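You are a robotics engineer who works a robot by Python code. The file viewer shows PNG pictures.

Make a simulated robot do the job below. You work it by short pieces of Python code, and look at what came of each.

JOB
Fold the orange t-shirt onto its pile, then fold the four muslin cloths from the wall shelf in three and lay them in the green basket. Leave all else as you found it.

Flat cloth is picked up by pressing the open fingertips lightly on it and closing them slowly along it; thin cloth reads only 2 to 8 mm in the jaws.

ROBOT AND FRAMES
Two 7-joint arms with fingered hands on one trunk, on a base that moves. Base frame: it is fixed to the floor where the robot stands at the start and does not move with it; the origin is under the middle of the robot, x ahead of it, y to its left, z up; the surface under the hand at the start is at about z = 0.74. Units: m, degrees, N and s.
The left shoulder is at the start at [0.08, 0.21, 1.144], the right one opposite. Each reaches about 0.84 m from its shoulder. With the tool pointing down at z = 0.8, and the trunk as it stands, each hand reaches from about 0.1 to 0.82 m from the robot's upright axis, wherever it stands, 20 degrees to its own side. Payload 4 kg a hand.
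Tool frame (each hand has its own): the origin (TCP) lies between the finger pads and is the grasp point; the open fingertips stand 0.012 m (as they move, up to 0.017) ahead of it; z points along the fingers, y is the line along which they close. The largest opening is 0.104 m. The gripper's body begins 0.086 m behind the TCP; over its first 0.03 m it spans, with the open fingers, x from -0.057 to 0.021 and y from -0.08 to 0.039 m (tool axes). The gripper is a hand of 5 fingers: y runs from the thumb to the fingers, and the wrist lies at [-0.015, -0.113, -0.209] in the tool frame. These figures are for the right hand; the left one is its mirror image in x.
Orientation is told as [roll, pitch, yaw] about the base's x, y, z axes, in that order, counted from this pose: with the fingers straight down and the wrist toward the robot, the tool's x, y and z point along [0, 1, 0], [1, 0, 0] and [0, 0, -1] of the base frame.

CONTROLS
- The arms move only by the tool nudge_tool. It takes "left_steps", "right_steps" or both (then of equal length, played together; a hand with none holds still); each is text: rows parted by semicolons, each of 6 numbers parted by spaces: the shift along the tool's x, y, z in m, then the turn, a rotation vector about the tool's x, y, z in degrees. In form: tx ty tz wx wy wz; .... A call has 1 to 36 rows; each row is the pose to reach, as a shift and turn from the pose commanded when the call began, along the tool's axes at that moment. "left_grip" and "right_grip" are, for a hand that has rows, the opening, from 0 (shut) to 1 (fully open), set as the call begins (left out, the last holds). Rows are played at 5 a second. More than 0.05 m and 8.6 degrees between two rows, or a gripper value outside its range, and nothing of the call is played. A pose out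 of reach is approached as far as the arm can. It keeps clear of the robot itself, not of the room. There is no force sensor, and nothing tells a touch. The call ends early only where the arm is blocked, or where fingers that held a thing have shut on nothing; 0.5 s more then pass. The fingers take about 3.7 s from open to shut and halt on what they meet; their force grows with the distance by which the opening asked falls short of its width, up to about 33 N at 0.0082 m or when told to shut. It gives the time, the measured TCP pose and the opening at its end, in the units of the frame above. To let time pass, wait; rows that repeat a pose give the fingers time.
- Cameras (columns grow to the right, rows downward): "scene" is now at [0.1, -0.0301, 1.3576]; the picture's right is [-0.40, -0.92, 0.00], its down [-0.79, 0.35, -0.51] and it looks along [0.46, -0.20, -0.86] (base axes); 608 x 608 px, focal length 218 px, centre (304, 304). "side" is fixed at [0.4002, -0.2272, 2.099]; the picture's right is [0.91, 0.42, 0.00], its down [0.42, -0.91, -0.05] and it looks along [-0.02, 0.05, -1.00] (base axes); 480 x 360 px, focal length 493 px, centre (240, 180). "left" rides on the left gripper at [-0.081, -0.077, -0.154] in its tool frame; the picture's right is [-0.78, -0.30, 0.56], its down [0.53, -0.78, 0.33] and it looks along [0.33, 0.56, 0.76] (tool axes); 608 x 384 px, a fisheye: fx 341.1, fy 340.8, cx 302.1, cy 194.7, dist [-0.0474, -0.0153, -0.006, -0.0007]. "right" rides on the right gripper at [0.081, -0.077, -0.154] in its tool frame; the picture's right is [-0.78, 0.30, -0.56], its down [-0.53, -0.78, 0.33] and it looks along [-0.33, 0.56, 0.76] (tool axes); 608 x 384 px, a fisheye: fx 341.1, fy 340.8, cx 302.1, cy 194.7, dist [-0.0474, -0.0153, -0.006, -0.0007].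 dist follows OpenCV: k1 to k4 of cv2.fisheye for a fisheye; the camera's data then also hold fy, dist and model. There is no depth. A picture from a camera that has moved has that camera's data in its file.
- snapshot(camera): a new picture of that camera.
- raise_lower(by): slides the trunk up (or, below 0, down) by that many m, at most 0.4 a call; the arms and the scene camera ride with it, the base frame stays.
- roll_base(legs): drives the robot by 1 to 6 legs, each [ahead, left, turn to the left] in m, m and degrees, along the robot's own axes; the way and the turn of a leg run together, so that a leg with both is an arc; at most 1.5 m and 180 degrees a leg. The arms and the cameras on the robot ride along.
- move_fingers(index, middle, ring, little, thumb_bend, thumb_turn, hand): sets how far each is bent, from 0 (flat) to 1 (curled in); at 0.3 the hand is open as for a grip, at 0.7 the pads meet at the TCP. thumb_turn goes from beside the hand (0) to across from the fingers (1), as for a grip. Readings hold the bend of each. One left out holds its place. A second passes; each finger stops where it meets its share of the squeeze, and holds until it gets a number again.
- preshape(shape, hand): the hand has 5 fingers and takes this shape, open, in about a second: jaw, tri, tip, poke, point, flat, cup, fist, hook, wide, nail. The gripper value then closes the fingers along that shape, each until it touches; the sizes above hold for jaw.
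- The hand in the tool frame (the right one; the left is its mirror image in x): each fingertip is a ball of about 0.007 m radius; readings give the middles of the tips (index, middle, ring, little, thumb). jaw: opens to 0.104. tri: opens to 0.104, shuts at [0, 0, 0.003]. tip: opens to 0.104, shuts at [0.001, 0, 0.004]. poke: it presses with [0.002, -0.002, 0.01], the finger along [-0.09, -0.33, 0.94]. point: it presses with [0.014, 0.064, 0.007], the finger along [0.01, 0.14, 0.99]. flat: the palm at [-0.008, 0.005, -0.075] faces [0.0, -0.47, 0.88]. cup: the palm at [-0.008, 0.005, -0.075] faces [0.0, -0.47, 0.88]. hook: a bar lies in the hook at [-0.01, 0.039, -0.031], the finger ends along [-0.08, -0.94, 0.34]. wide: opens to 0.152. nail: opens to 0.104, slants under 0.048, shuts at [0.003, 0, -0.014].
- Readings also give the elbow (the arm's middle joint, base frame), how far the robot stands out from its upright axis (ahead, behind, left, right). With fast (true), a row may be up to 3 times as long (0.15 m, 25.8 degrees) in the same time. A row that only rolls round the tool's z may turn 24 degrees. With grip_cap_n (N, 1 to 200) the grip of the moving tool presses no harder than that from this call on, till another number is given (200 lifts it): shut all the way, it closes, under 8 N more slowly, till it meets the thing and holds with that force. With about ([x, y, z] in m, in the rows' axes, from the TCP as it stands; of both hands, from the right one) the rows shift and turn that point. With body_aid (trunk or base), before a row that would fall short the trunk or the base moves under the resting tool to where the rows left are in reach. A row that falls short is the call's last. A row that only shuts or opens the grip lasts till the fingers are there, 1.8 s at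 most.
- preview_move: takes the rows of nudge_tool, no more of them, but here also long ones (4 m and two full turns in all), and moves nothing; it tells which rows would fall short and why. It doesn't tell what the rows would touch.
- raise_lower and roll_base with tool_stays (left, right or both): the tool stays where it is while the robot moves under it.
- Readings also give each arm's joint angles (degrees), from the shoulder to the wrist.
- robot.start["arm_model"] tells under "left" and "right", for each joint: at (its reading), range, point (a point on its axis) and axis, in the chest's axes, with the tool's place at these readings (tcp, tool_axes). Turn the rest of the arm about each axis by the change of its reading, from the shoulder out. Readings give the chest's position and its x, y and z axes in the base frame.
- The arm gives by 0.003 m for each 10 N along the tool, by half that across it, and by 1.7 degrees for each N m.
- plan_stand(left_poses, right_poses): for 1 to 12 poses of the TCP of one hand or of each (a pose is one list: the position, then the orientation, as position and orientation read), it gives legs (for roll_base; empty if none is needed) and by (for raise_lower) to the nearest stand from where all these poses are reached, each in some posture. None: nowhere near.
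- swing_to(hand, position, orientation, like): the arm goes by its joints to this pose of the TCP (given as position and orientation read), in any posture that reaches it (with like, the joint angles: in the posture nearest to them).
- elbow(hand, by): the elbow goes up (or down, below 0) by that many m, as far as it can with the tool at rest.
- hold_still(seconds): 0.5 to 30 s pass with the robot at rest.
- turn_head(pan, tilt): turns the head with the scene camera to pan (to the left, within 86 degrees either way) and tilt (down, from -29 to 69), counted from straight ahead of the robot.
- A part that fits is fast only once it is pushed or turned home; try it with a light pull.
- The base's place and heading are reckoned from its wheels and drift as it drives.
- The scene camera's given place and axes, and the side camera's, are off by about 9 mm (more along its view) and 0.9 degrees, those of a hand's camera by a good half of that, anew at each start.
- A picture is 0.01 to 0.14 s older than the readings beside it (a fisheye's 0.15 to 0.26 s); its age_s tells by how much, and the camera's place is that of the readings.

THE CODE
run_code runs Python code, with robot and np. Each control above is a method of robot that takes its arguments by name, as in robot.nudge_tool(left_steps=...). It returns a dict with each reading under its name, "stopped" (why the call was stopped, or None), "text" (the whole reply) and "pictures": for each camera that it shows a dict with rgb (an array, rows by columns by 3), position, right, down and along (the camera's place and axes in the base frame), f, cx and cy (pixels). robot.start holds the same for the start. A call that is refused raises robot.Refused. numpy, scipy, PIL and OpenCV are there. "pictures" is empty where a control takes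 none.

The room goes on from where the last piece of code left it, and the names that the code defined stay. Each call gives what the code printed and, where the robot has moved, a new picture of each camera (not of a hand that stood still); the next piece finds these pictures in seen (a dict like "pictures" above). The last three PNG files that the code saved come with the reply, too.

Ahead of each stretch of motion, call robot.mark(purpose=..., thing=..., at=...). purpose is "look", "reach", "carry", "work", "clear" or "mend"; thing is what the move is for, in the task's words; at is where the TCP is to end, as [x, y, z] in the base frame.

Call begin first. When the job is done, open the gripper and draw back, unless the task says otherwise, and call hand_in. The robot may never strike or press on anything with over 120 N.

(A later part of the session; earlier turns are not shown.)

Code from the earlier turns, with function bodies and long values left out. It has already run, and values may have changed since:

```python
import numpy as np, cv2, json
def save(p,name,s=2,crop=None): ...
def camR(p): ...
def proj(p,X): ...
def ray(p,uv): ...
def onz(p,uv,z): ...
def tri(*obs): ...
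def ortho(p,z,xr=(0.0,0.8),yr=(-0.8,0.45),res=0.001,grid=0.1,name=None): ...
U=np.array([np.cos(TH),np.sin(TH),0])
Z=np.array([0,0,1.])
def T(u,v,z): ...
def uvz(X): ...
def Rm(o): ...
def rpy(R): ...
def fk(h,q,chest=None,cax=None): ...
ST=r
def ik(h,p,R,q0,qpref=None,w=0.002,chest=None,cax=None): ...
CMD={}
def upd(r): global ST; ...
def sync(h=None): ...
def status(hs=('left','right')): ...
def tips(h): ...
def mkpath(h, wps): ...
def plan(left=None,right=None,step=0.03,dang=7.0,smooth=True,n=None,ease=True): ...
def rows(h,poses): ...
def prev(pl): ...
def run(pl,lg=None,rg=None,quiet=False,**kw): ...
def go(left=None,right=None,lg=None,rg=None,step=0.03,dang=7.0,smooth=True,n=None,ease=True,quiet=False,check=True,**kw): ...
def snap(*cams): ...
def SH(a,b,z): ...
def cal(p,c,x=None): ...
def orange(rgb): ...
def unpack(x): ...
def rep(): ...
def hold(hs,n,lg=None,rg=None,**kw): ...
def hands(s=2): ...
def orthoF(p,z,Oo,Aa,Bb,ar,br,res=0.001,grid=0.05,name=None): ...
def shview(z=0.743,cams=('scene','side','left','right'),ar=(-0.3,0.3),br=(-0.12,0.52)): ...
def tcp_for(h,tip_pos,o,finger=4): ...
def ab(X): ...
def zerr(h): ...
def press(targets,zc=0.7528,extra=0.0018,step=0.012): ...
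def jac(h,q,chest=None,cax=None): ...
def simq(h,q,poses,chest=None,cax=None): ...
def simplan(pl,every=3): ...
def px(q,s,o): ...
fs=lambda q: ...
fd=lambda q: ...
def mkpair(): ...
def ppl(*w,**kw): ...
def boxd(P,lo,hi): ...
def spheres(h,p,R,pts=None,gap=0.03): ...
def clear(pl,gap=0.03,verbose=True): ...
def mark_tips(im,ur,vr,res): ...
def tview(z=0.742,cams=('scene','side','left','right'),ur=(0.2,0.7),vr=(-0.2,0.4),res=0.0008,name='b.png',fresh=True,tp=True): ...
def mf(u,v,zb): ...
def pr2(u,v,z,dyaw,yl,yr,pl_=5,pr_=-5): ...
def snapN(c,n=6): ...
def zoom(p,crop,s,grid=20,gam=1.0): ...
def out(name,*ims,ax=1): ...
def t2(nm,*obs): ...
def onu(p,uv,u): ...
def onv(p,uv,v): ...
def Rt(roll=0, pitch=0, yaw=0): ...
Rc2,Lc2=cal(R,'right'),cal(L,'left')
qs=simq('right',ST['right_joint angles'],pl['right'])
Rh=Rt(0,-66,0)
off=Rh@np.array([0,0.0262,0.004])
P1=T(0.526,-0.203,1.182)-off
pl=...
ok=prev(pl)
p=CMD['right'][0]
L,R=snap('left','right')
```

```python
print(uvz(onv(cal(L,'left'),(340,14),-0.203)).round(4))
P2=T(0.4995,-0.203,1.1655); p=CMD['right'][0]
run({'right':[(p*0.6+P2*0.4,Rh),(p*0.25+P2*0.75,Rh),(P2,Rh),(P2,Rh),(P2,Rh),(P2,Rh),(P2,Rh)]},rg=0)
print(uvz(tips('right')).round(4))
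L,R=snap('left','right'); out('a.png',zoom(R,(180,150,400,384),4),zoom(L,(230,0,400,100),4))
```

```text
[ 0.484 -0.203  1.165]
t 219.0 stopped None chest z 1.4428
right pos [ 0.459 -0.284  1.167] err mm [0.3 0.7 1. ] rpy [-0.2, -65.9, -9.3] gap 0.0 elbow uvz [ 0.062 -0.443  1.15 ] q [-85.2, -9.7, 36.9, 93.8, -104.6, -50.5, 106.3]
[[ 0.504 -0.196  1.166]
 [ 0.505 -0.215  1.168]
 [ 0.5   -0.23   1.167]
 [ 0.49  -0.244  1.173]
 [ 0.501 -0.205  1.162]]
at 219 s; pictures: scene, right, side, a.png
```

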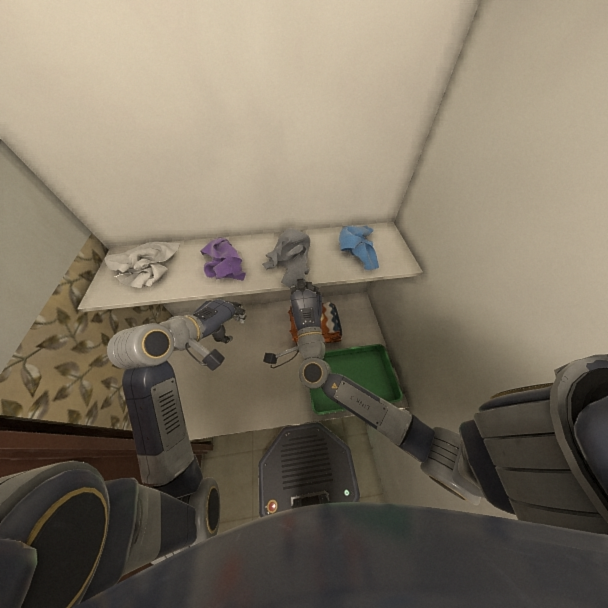

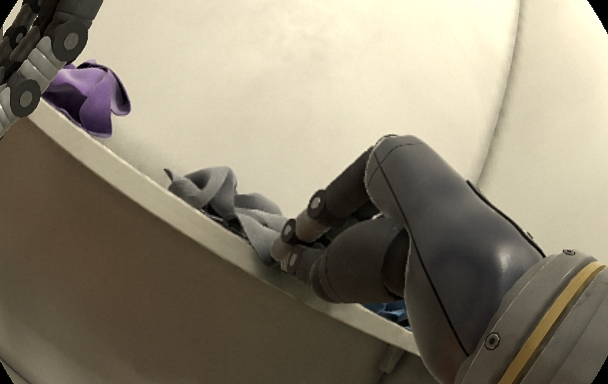

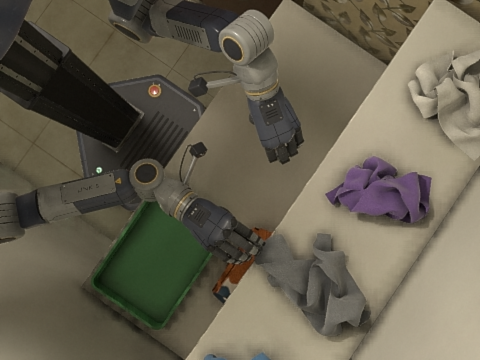

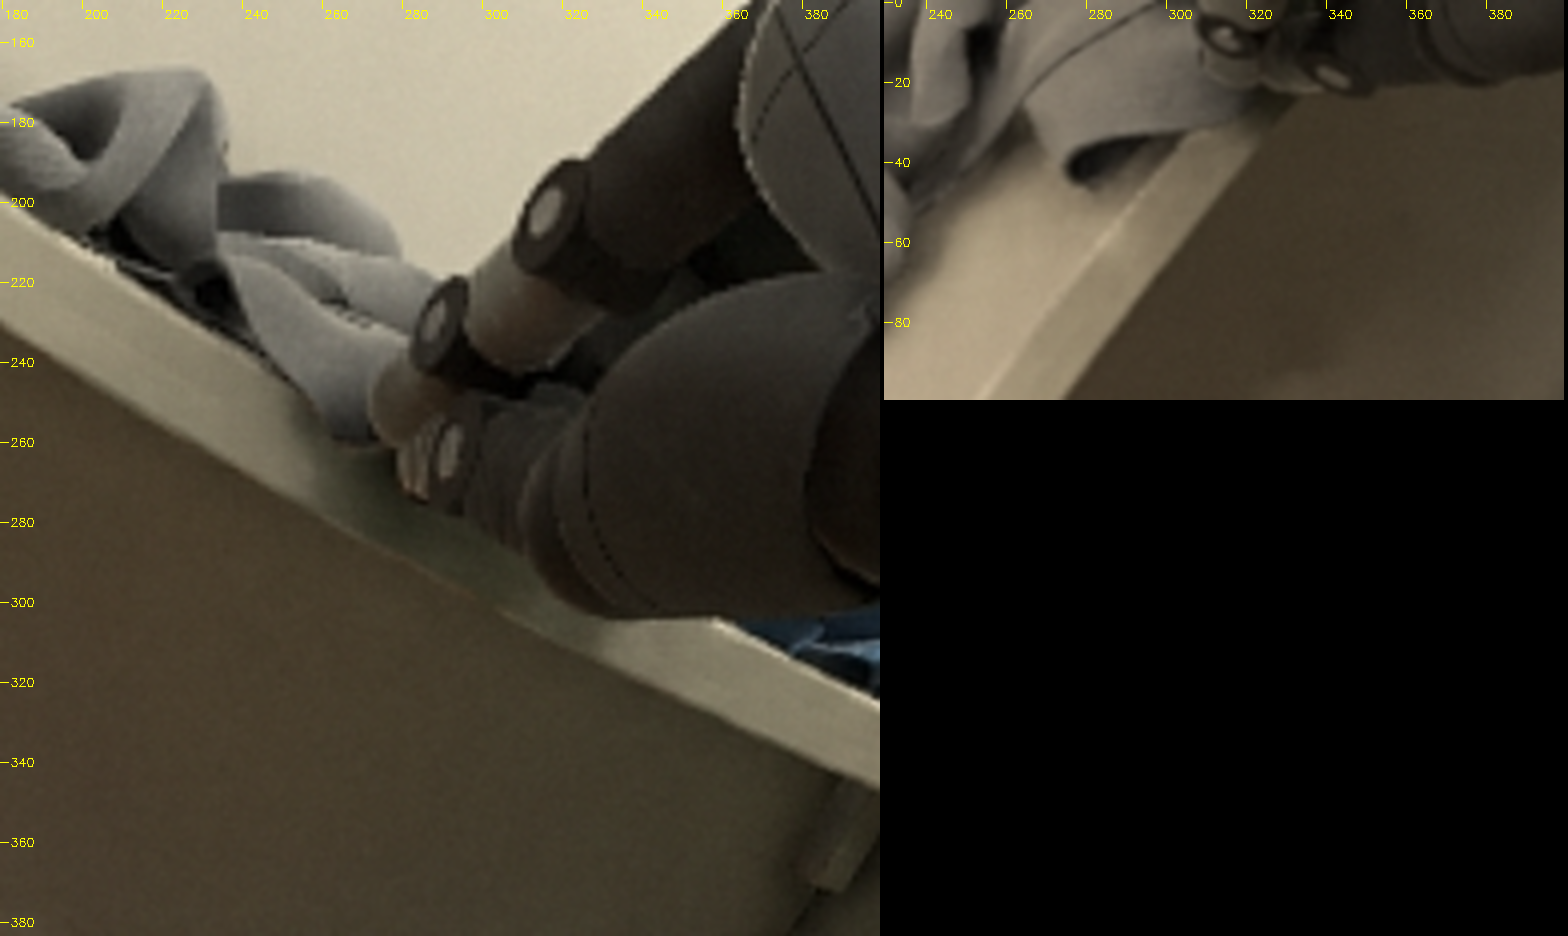

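```python
pl=plan(right=[(T(0.485,-0.203,1.22),Rt(0,-66,0)),(T(0.455,-0.20,1.30),Rt(0,-70,0)),(T(0.435,-0.195,1.37),Rt(0,-76,0))],
        left=[(T(0.41,0.01,1.11),Rt(-12,-10,-22)),(T(0.42,0.04,1.06),Rt(-32,-8,-10)),(T(0.43,0.05,1.02),Rt(-55,-5,0))],step=0.03,dang=7)
c=clear(pl,0.03); ok=prev(pl)
if ok and c>0.02:
    robot.mark(purpose='carry',thing='grey muslin cloth',at=list(T(0.325,-0.155,1.37)))
    run(pl,lg=0.55)
    S,D=snap('scene','side'); out('a.png',zoom(S,(200,170,400,380),4),zoom(D,(200,170,400,360),4))
```

```text
left end q [ 23.   3.  18.  79.  66. -83. -33.] joint margin 24 (j4,row 0)
right end q [-86.  -5.  31. 124. -94. -50.  70.] joint margin 21 (j1,row 9)
{'shelf': (0.044, 'left', 'hand', 3)}
preview 10 rows: every row is in reach
t 222.8 stopped None chest z 1.4428
left pos [ 0.432 -0.023  1.021] err mm [0.1 0.4 0.6] rpy [-55.2, -5.1, -9.4] gap 0.0569 elbow uvz [0.078 0.034 1.142] q [22.8, 2.6, 18.4, 79.0, 66.3, -83.2, -33.2]
right pos [ 0.397 -0.266  1.371] err mm [ 0.8 -0.1  0.6] rpy [-0.4, -75.9, -9.5] gap 0.0 elbow uvz [ 0.065 -0.418  1.145] q [-83.2, -4.5, 28.0, 123.9, -93.8, -50.5, 69.3]
at 223 s; pictures: scene, right, left, side, a.png
```

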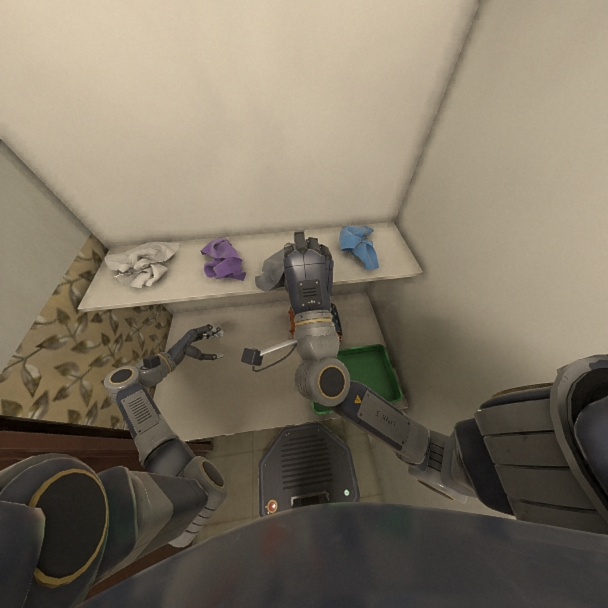

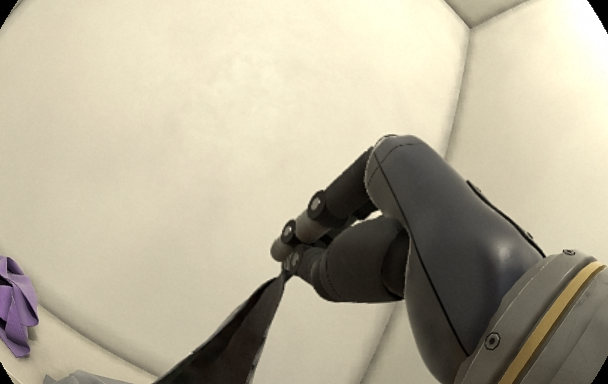

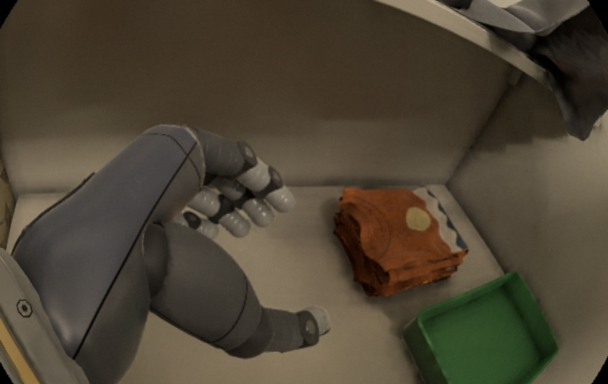

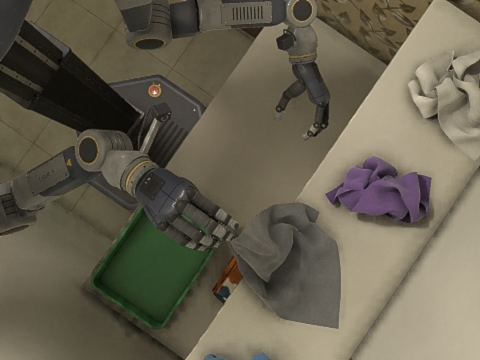

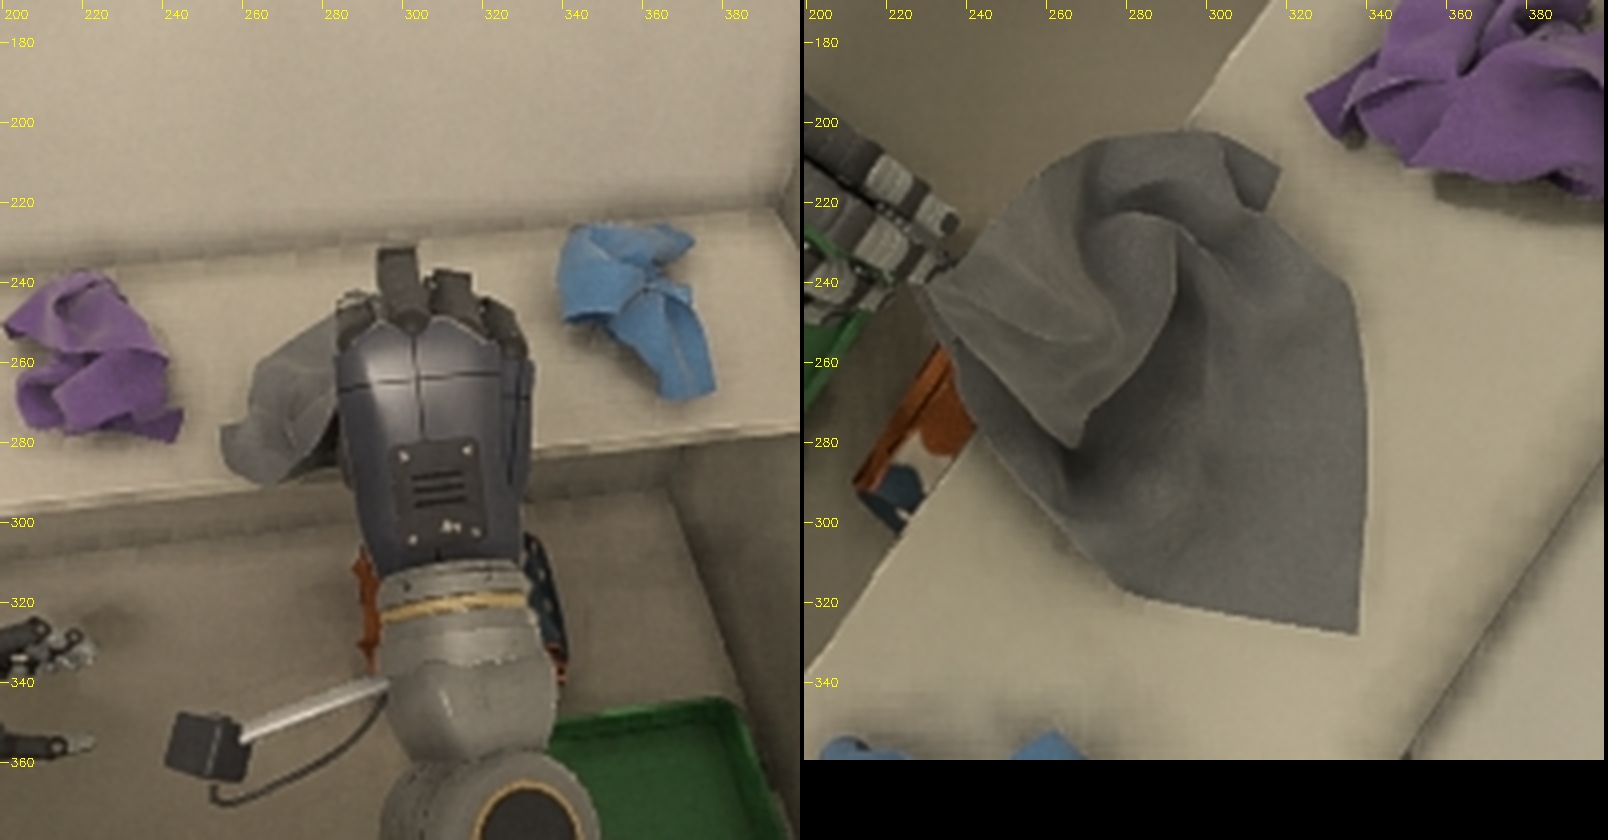

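```python
Dc=cal(D,'side'); print(uvz(onz(Dc,(338,328),1.164)).round(3),uvz(onz(Dc,(318.5,212),1.166)).round(3),uvz(onz(Dc,(337,243),1.164)).round(3))
r=upd(robot.roll_base(legs=[[-0.11,0.035,0]])); sync(); print(r['stopped']); status(); print({k:v for k,v in ST.items() if 'base' in k or 'stand' in k})
S,D,L=snap('scene','side','left'); out('a.png',zoom(S,(200,170,400,380),4),zoom(D,(150,130,400,360),3.6))
```

```text
[ 0.715 -0.25   1.164] [ 0.564 -0.088  1.166] [ 0.626 -0.118  1.164]
None
t 224.9 stopped None chest z 1.4428
left pos [0.33  0.031 1.021] err mm [0. 0. 0.] rpy [-55.2, -5.2, -9.5] gap 0.0569 elbow uvz [-0.03   0.069  1.142] q [22.8, 2.6, 18.4, 79.0, 66.3, -83.2, -33.2]
right pos [ 0.294 -0.212  1.371] err mm [0. 0. 0.] rpy [-0.5, -75.9, -9.4] gap 0.0 elbow uvz [-0.044 -0.383  1.145] q [-83.1, -4.5, 28.1, 123.7, -93.9, -50.4, 69.5]
{'stands out': [0.5, 0.27, 0.46, 0.32]}
at 226 s; pictures: scene, right, left, side, a.png
```

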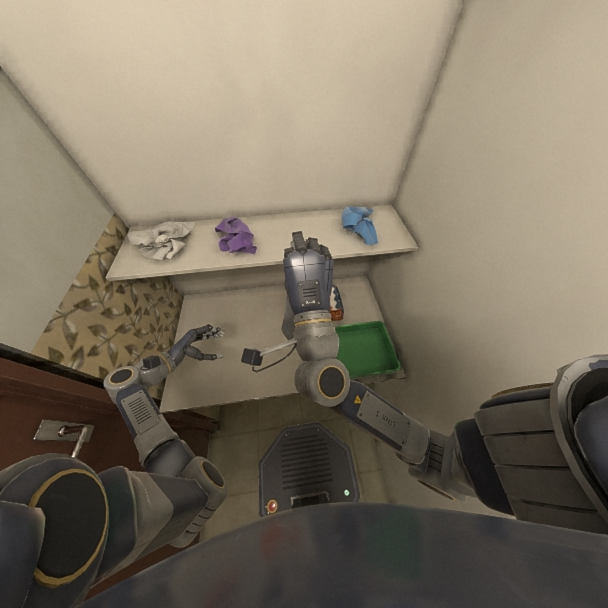

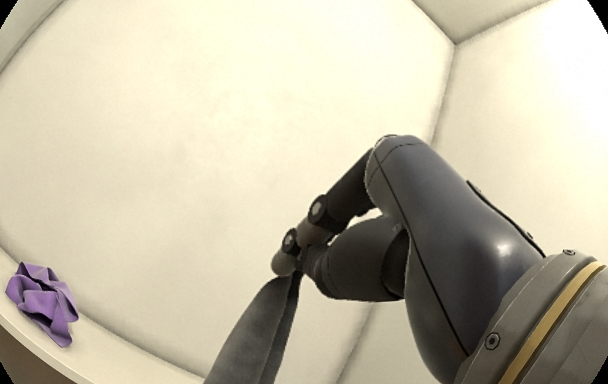

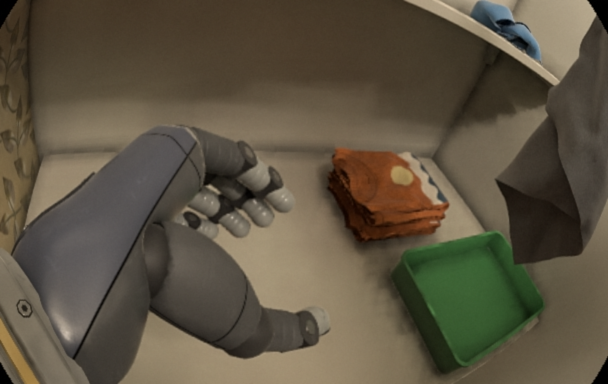

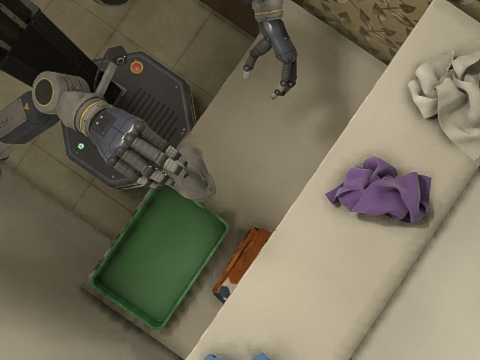

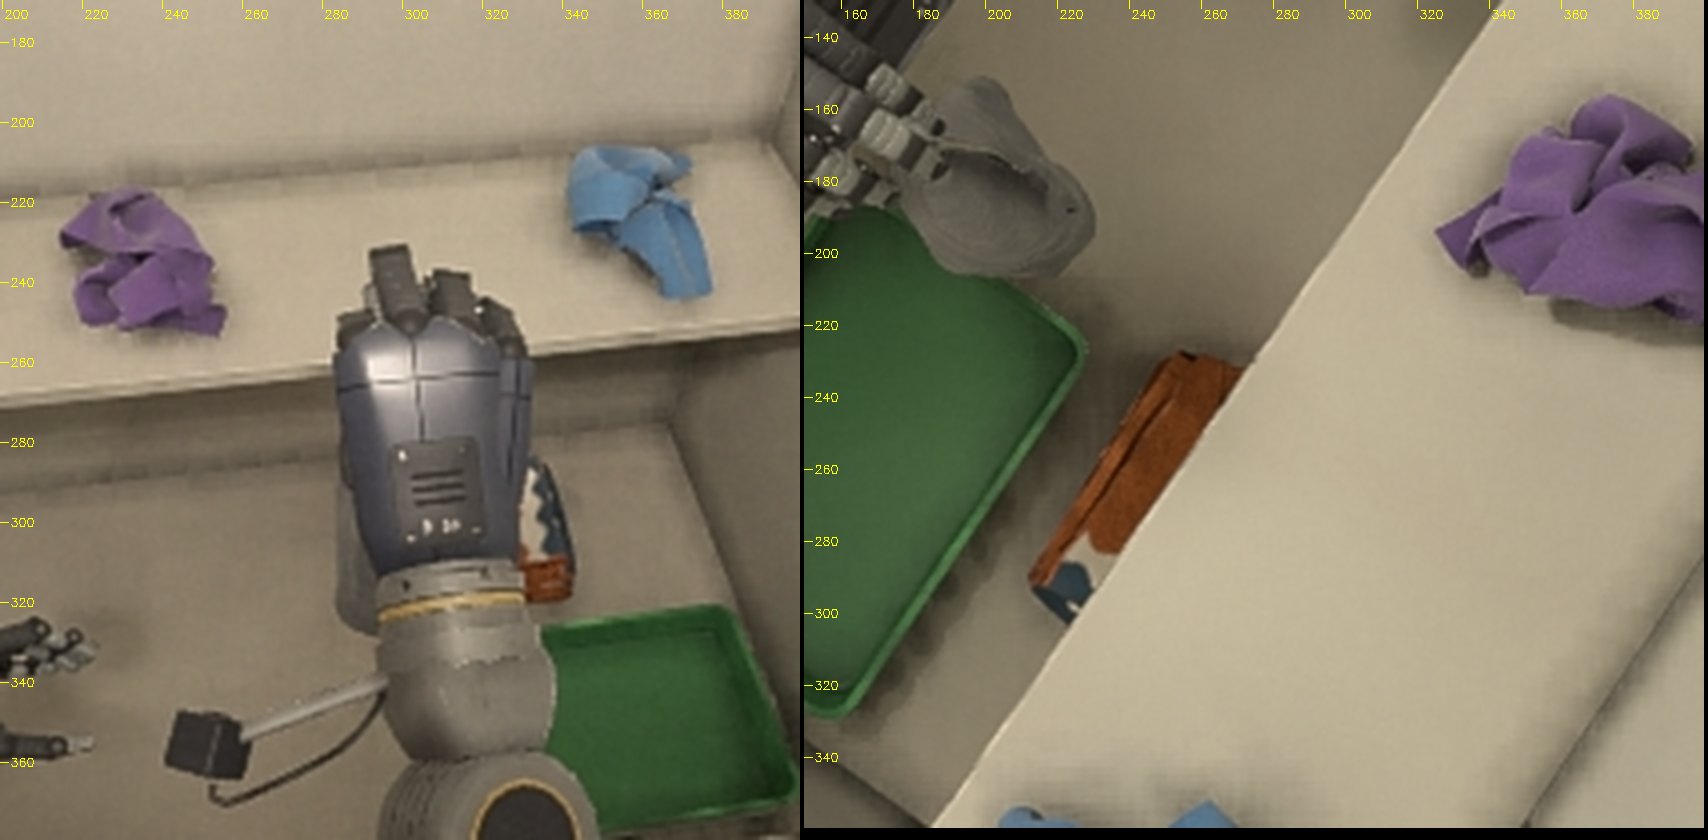

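```python
S,D,L,R=snap('scene','side','left','right'); out('a.png',zoom(L,(440,0,608,300),3,gam=0.7),zoom(D,(150,120,260,230),7),zoom(R,(190,200,340,384),4,gam=0.7))
print(uvz(tips('right')).round(3))
```

```text
[[ 0.324 -0.154  1.364]
 [ 0.335 -0.168  1.379]
 [ 0.325 -0.187  1.371]
 [ 0.314 -0.201  1.375]
 [ 0.325 -0.162  1.377]]
at 228 s; pictures: a.png
```

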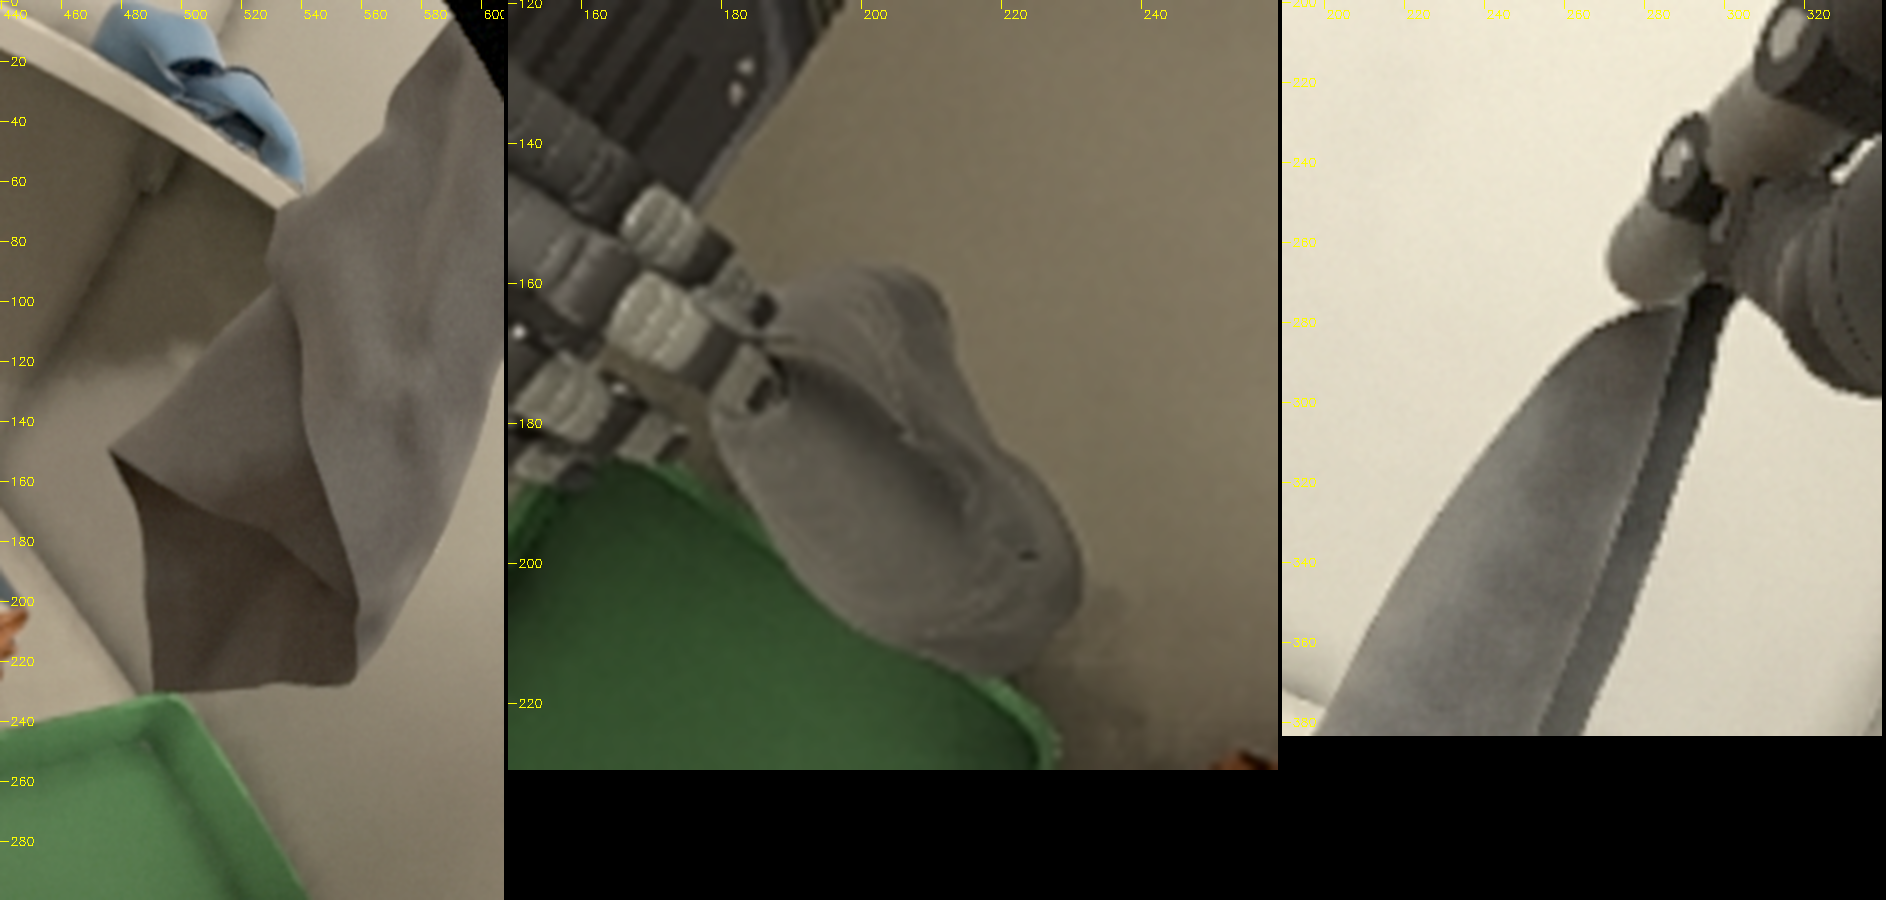

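```python
pl=plan(right=[(T(0.37,-0.125,1.27),Rt(0,-42,32))],left=[(T(0.33,0.10,1.03),Rt(-68,-5,-8))],n=10)
c=clear(pl,0.03); ok=prev(pl)
if ok and c>0.02:
    robot.mark(purpose='carry',thing='grey muslin cloth',at=list(T(0.37,-0.125,1.27)))
    run(pl)
    print(uvz(tips('right')).round(3))
    S,D,L,R=snap('scene','side','left','right')
    out('a.png',zoom(L,(330,0,608,330),3,gam=0.7),zoom(S,(240,230,340,380),6,gam=0.8))
    out('b.png',zoom(D,(170,110,300,240),6),zoom(R,(100,150,380,384),3.4,gam=0.7))
```

```text
left end q [ 28.  17.  20.  57.  66. -98. -37.] joint margin 17 (j6,row 9)
right end q [-67.  10.  49. 122.  15. -53. -20.] joint margin 19 (j4,row 4)
{'Lwall': (0.023, 'left', 'wrist', 9), 'handle': (0.018, 'left', 'wrist', 1)}
preview 10 rows: every row is in reach
at 231 s; pictures: scene, side
```

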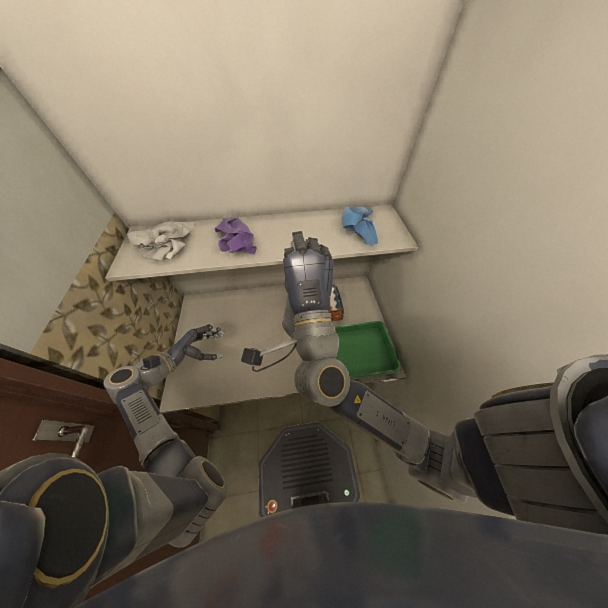

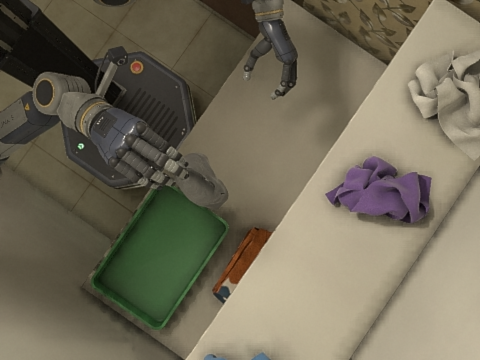

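```python
pl=plan(right=[(T(0.37,-0.135,1.27),Rt(0,-42,32))],left=[(T(0.335,0.045,1.02),Rt(-68,-5,6))],n=10)
c=clear(pl,0.03); ok=prev(pl)
if ok and c>0.02:
    robot.mark(purpose='carry',thing='grey muslin cloth',at=list(T(0.37,-0.135,1.27)))
    run(pl)
    print(uvz(tips('right')).round(3))
    S,D,L,R=snap('scene','side','left','right')
    out('a.png',zoom(L,(330,0,608,330),3,gam=0.7),zoom(S,(240,230,340,380),6,gam=0.8))
    out('b.png',zoom(D,(170,110,300,240),6),zoom(R,(100,150,380,384),3.4,gam=0.7))
```

```text
left end q [ 19.  -0.  15.  73.  79. -75. -32.] joint margin 33 (j6,row 0)
right end q [-68.  10.  52. 123.  18. -54. -22.] joint margin 18 (j4,row 4)
{'handle': (0.022, 'left', 'wrist', 0)}
preview 10 rows: every row is in reach
t 235.1 stopped None chest z 1.4429
left pos [ 0.34  -0.013  1.019] err mm [ 1.7 -0.5 -0.7] rpy [-67.8, -4.9, -3.8] gap 0.0569 elbow uvz [-0.046  0.065  1.143] q [19.2, -0.3, 15.5, 73.4, 79.3, -74.9, -31.7]
right pos [ 0.344 -0.197  1.27 ] err mm [ 1.7 -1.4 -0.3] rpy [0.1, -42.2, 22.1] gap 0.0 elbow uvz [-0.03  -0.306  1.144] q [-66.0, 8.8, 49.6, 123.7, 17.2, -53.5, -20.1]
[[ 0.365 -0.134  1.265]
 [ 0.387 -0.137  1.272]
 [ 0.387 -0.16   1.27 ]
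 [ 0.389 -0.175  1.28 ]
 [ 0.379 -0.138  1.275]]
at 236 s; pictures: scene, right, left, side, a.png, b.png
```

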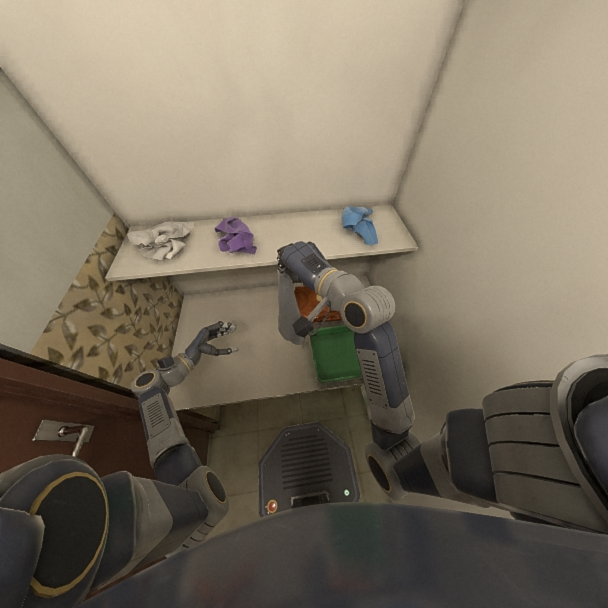

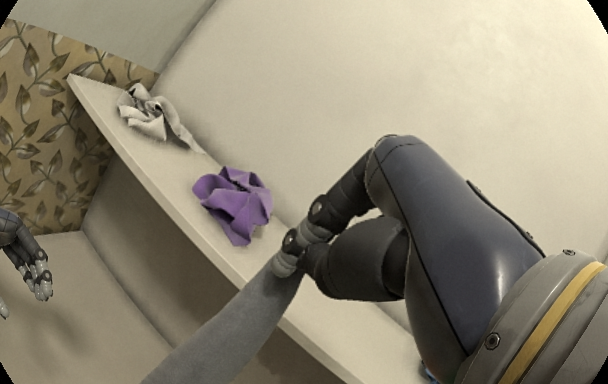

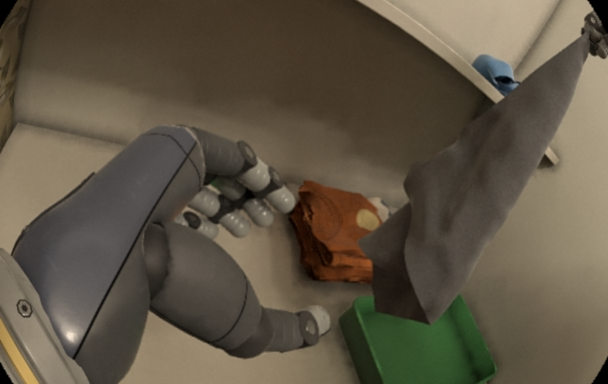

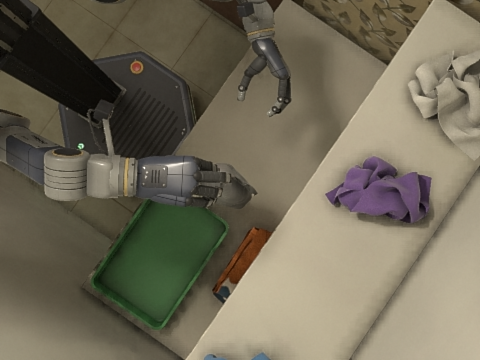

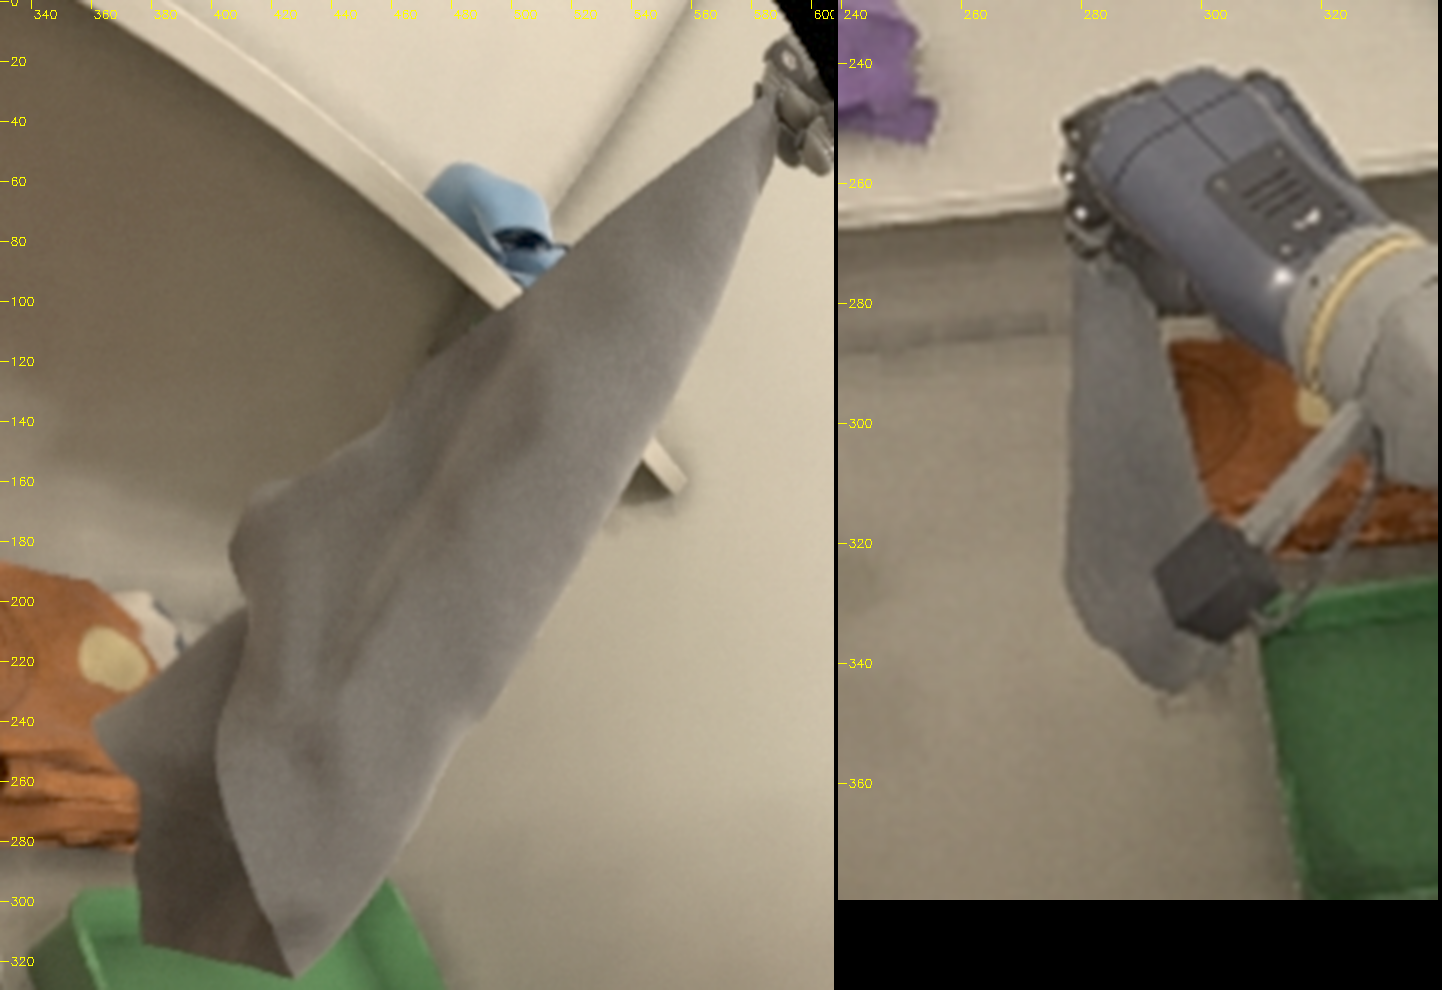

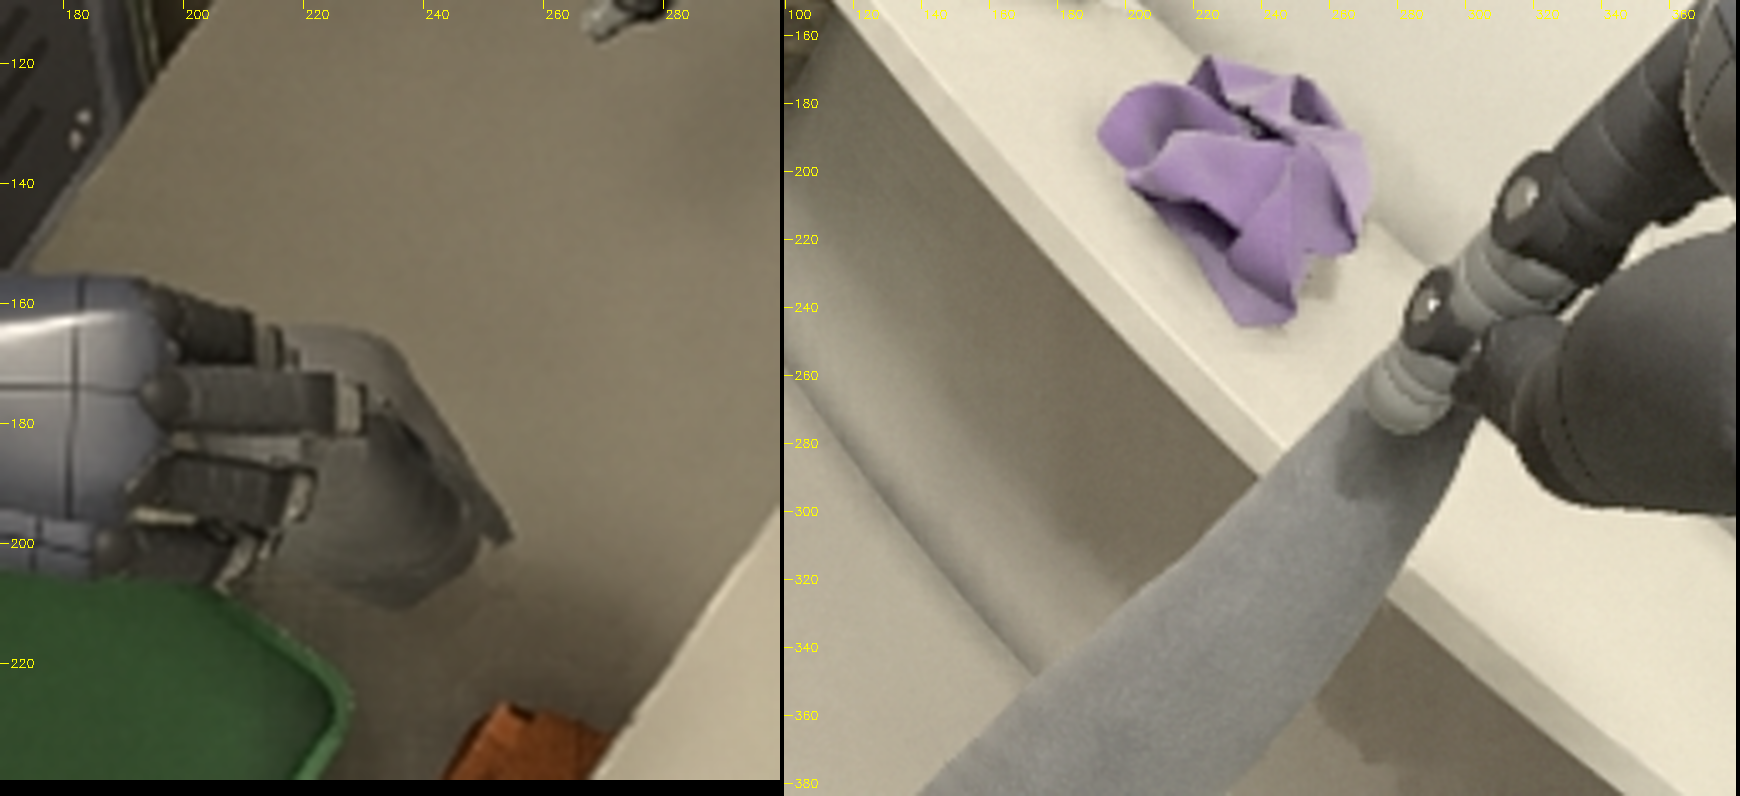

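```python
import time
fr=[]
for i in range(6):
    r=robot.snapshot(camera='left'); fr.append(r['pictures']['left']); print(r.get('time'),end=' '); time.sleep(0.15)
D,S=snap('side','scene'); L=fr[-1]
out('a.png',*[zoom(f,(340,140,500,340),2,gam=0.7,grid=0) for f in fr[:5]])
out('b.png',zoom(L,(340,120,520,340),4.5,gam=0.6),zoom(D,(195,145,275,225),10))
```

```text
None None None None None None
at 240 s; pictures: a.png, b.png
```

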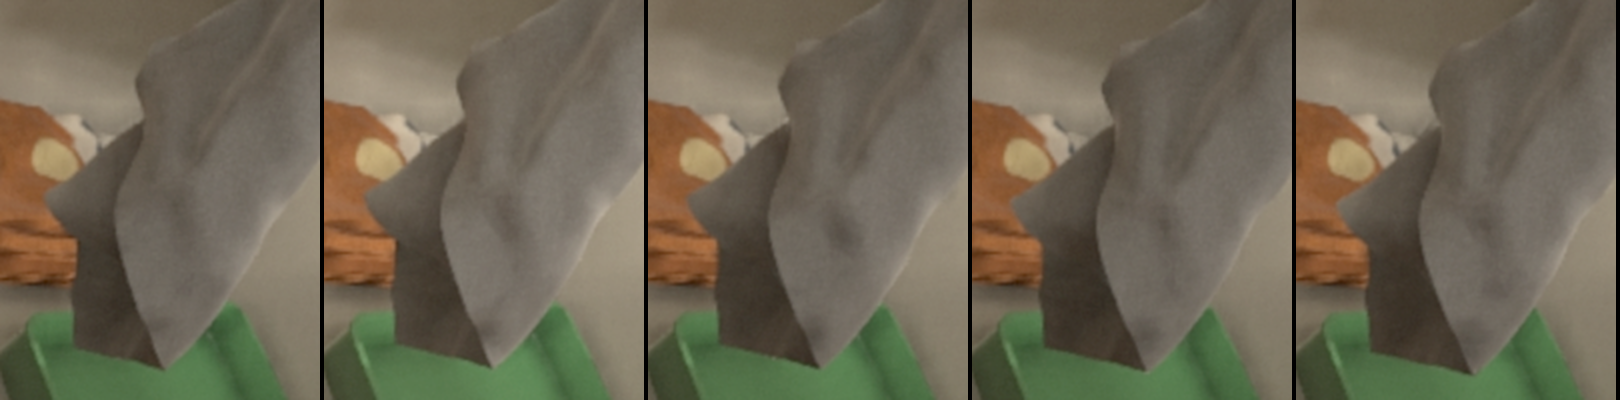

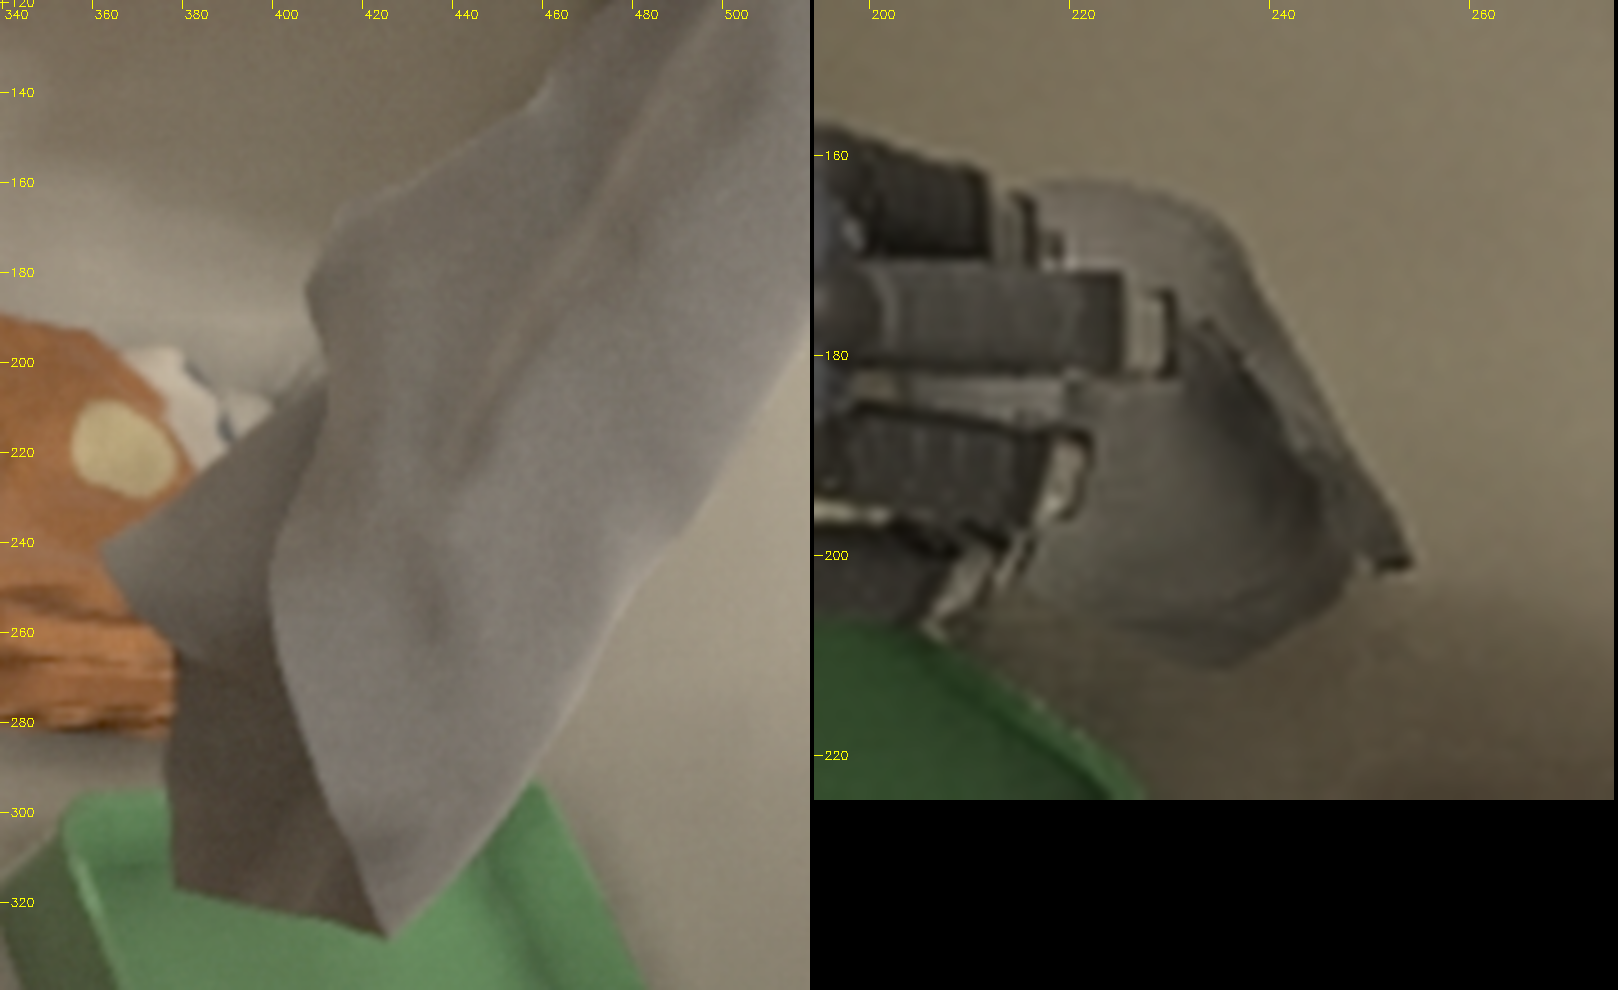

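```python
Lc,Dc,Sc=cal(L,'left'),cal(D,'side'),cal(S,'scene')
pin=tips('right')[[1,4]].mean(0); print('pinch',uvz(pin).round(3))
for a in[(407,183),(414,167),(362,241),(378,317)]:
    for b in[(254,201),(248,201),(235,211),(235,166)]:
        X,e=tri((Lc,a),(Dc,b)); 
        if max(e)<0.012: print(a,b,uvz(X).round(3),np.round(np.array(e)*1000,1),'dist from pinch %.3f'%np.linalg.norm(X-pin))
for a in[(407,183),(362,241),(378,317),(425,327),(399,250)]:
    print(a,[ (uvz(onv(Lc,a,v)).round(3).tolist(), round(float(np.linalg.norm(onv(Lc,a,v)-pin)),3)) for v in(-0.11,-0.14,-0.17)])
print(uvz(Lc['position']).round(3))
```

```text
pinch [ 0.383 -0.138  1.273]
(407, 183) (254, 201) [ 0.454 -0.137  1.018] [0.1 0.1] dist from pinch 0.265
(407, 183) (248, 201) [ 0.448 -0.14   1.018] [6.7 6.7] dist from pinch 0.264
(414, 167) (254, 201) [ 0.456 -0.135  1.037] [3. 3.] dist from pinch 0.248
(414, 167) (248, 201) [ 0.45  -0.138  1.037] [9.5 9.5] dist from pinch 0.246
(362, 241) (254, 201) [ 0.452 -0.137  0.924] [4.3 4.3] dist from pinch 0.356
(362, 241) (248, 201) [ 0.446 -0.141  0.924] [2.9 2.9] dist from pinch 0.355
(407, 183) [([0.434, -0.11, 1.03], 0.25), ([0.456, -0.14, 1.016], 0.268), ([0.479, -0.17, 1.002], 0.29)]
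(362, 241) [([0.427, -0.11, 0.948], 0.33), ([0.449, -0.14, 0.924], 0.356), ([0.47, -0.17, 0.9], 0.385)]
(378, 317) [([0.344, -0.11, 0.926], 0.351), ([0.356, -0.14, 0.899], 0.375), ([0.368, -0.17, 0.873], 0.402)]
(425, 327) [([0.307, -0.11, 0.973], 0.311), ([0.314, -0.14, 0.952], 0.329), ([0.322, -0.17, 0.931], 0.349)]
(399, 250) [([0.386, -0.11, 0.985], 0.29), ([0.403, -0.14, 0.965], 0.309), ([0.42, -0.17, 0.946], 0.332)]
[0.243 0.142 1.149]
at 240 s; pictures: none, as the robot has not moved
```

```python
for yaw,pit,pos in[(95,-42,(0.35,-0.11,1.27)),(110,-42,(0.34,-0.10,1.27)),(110,-30,(0.34,-0.10,1.26)),(120,-42,(0.32,-0.09,1.26))]:
    pl=plan(right=[(T(*pos),Rt(0,pit,yaw))],dang=6)
    print(yaw,pit); clear(pl,0.0); prev(pl)
    q=simq('right',ST['right_joint angles'],pl['right'])[-1]; print('elbow',uvz(fk('right',q)[2][3]).round(3),'wrist',uvz(fk('right',q)[2][5]).round(3))
```

```text
95 -42
right end q [ -28.   42.   41.   83.   60. -115.  -68.] joint margin -0 (j6,row 12)
{'handle': (0.048, 'left', 'wrist', 12)}
preview 13 rows: every row is in reach
elbow [ 0.133 -0.242  1.211] wrist [ 0.384 -0.332  1.35 ]
110 -42
right end q [ -25.   49.   37.   69.   61. -123.  -74.] joint margin -8 (j6,row 14)
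{'handle': (0.048, 'left', 'wrist', 14)}
preview 15 rows: every row is in reach
elbow [ 0.161 -0.242  1.233] wrist [ 0.431 -0.306  1.35 ]
110 -30
right end q [ -26.   51.   33.   73.   51. -125.  -74.] joint margin -10 (j6,row 15)
{'handle': (0.048, 'left', 'wrist', 15)}
preview 16 rows: every row is in reach
elbow [ 0.165 -0.236  1.239] wrist [ 0.423 -0.286  1.384]
120 -42
right end q [ -26.   50.   34.   63.   62. -127.  -78.] joint margin -12 (j6,row 16)
{'handle': (0.048, 'left', 'wrist', 16)}
preview 17 rows: every row is in reach
elbow [ 0.165 -0.239  1.238] wrist [ 0.445 -0.277  1.34 ]
at 241 s; pictures: scene, side
```

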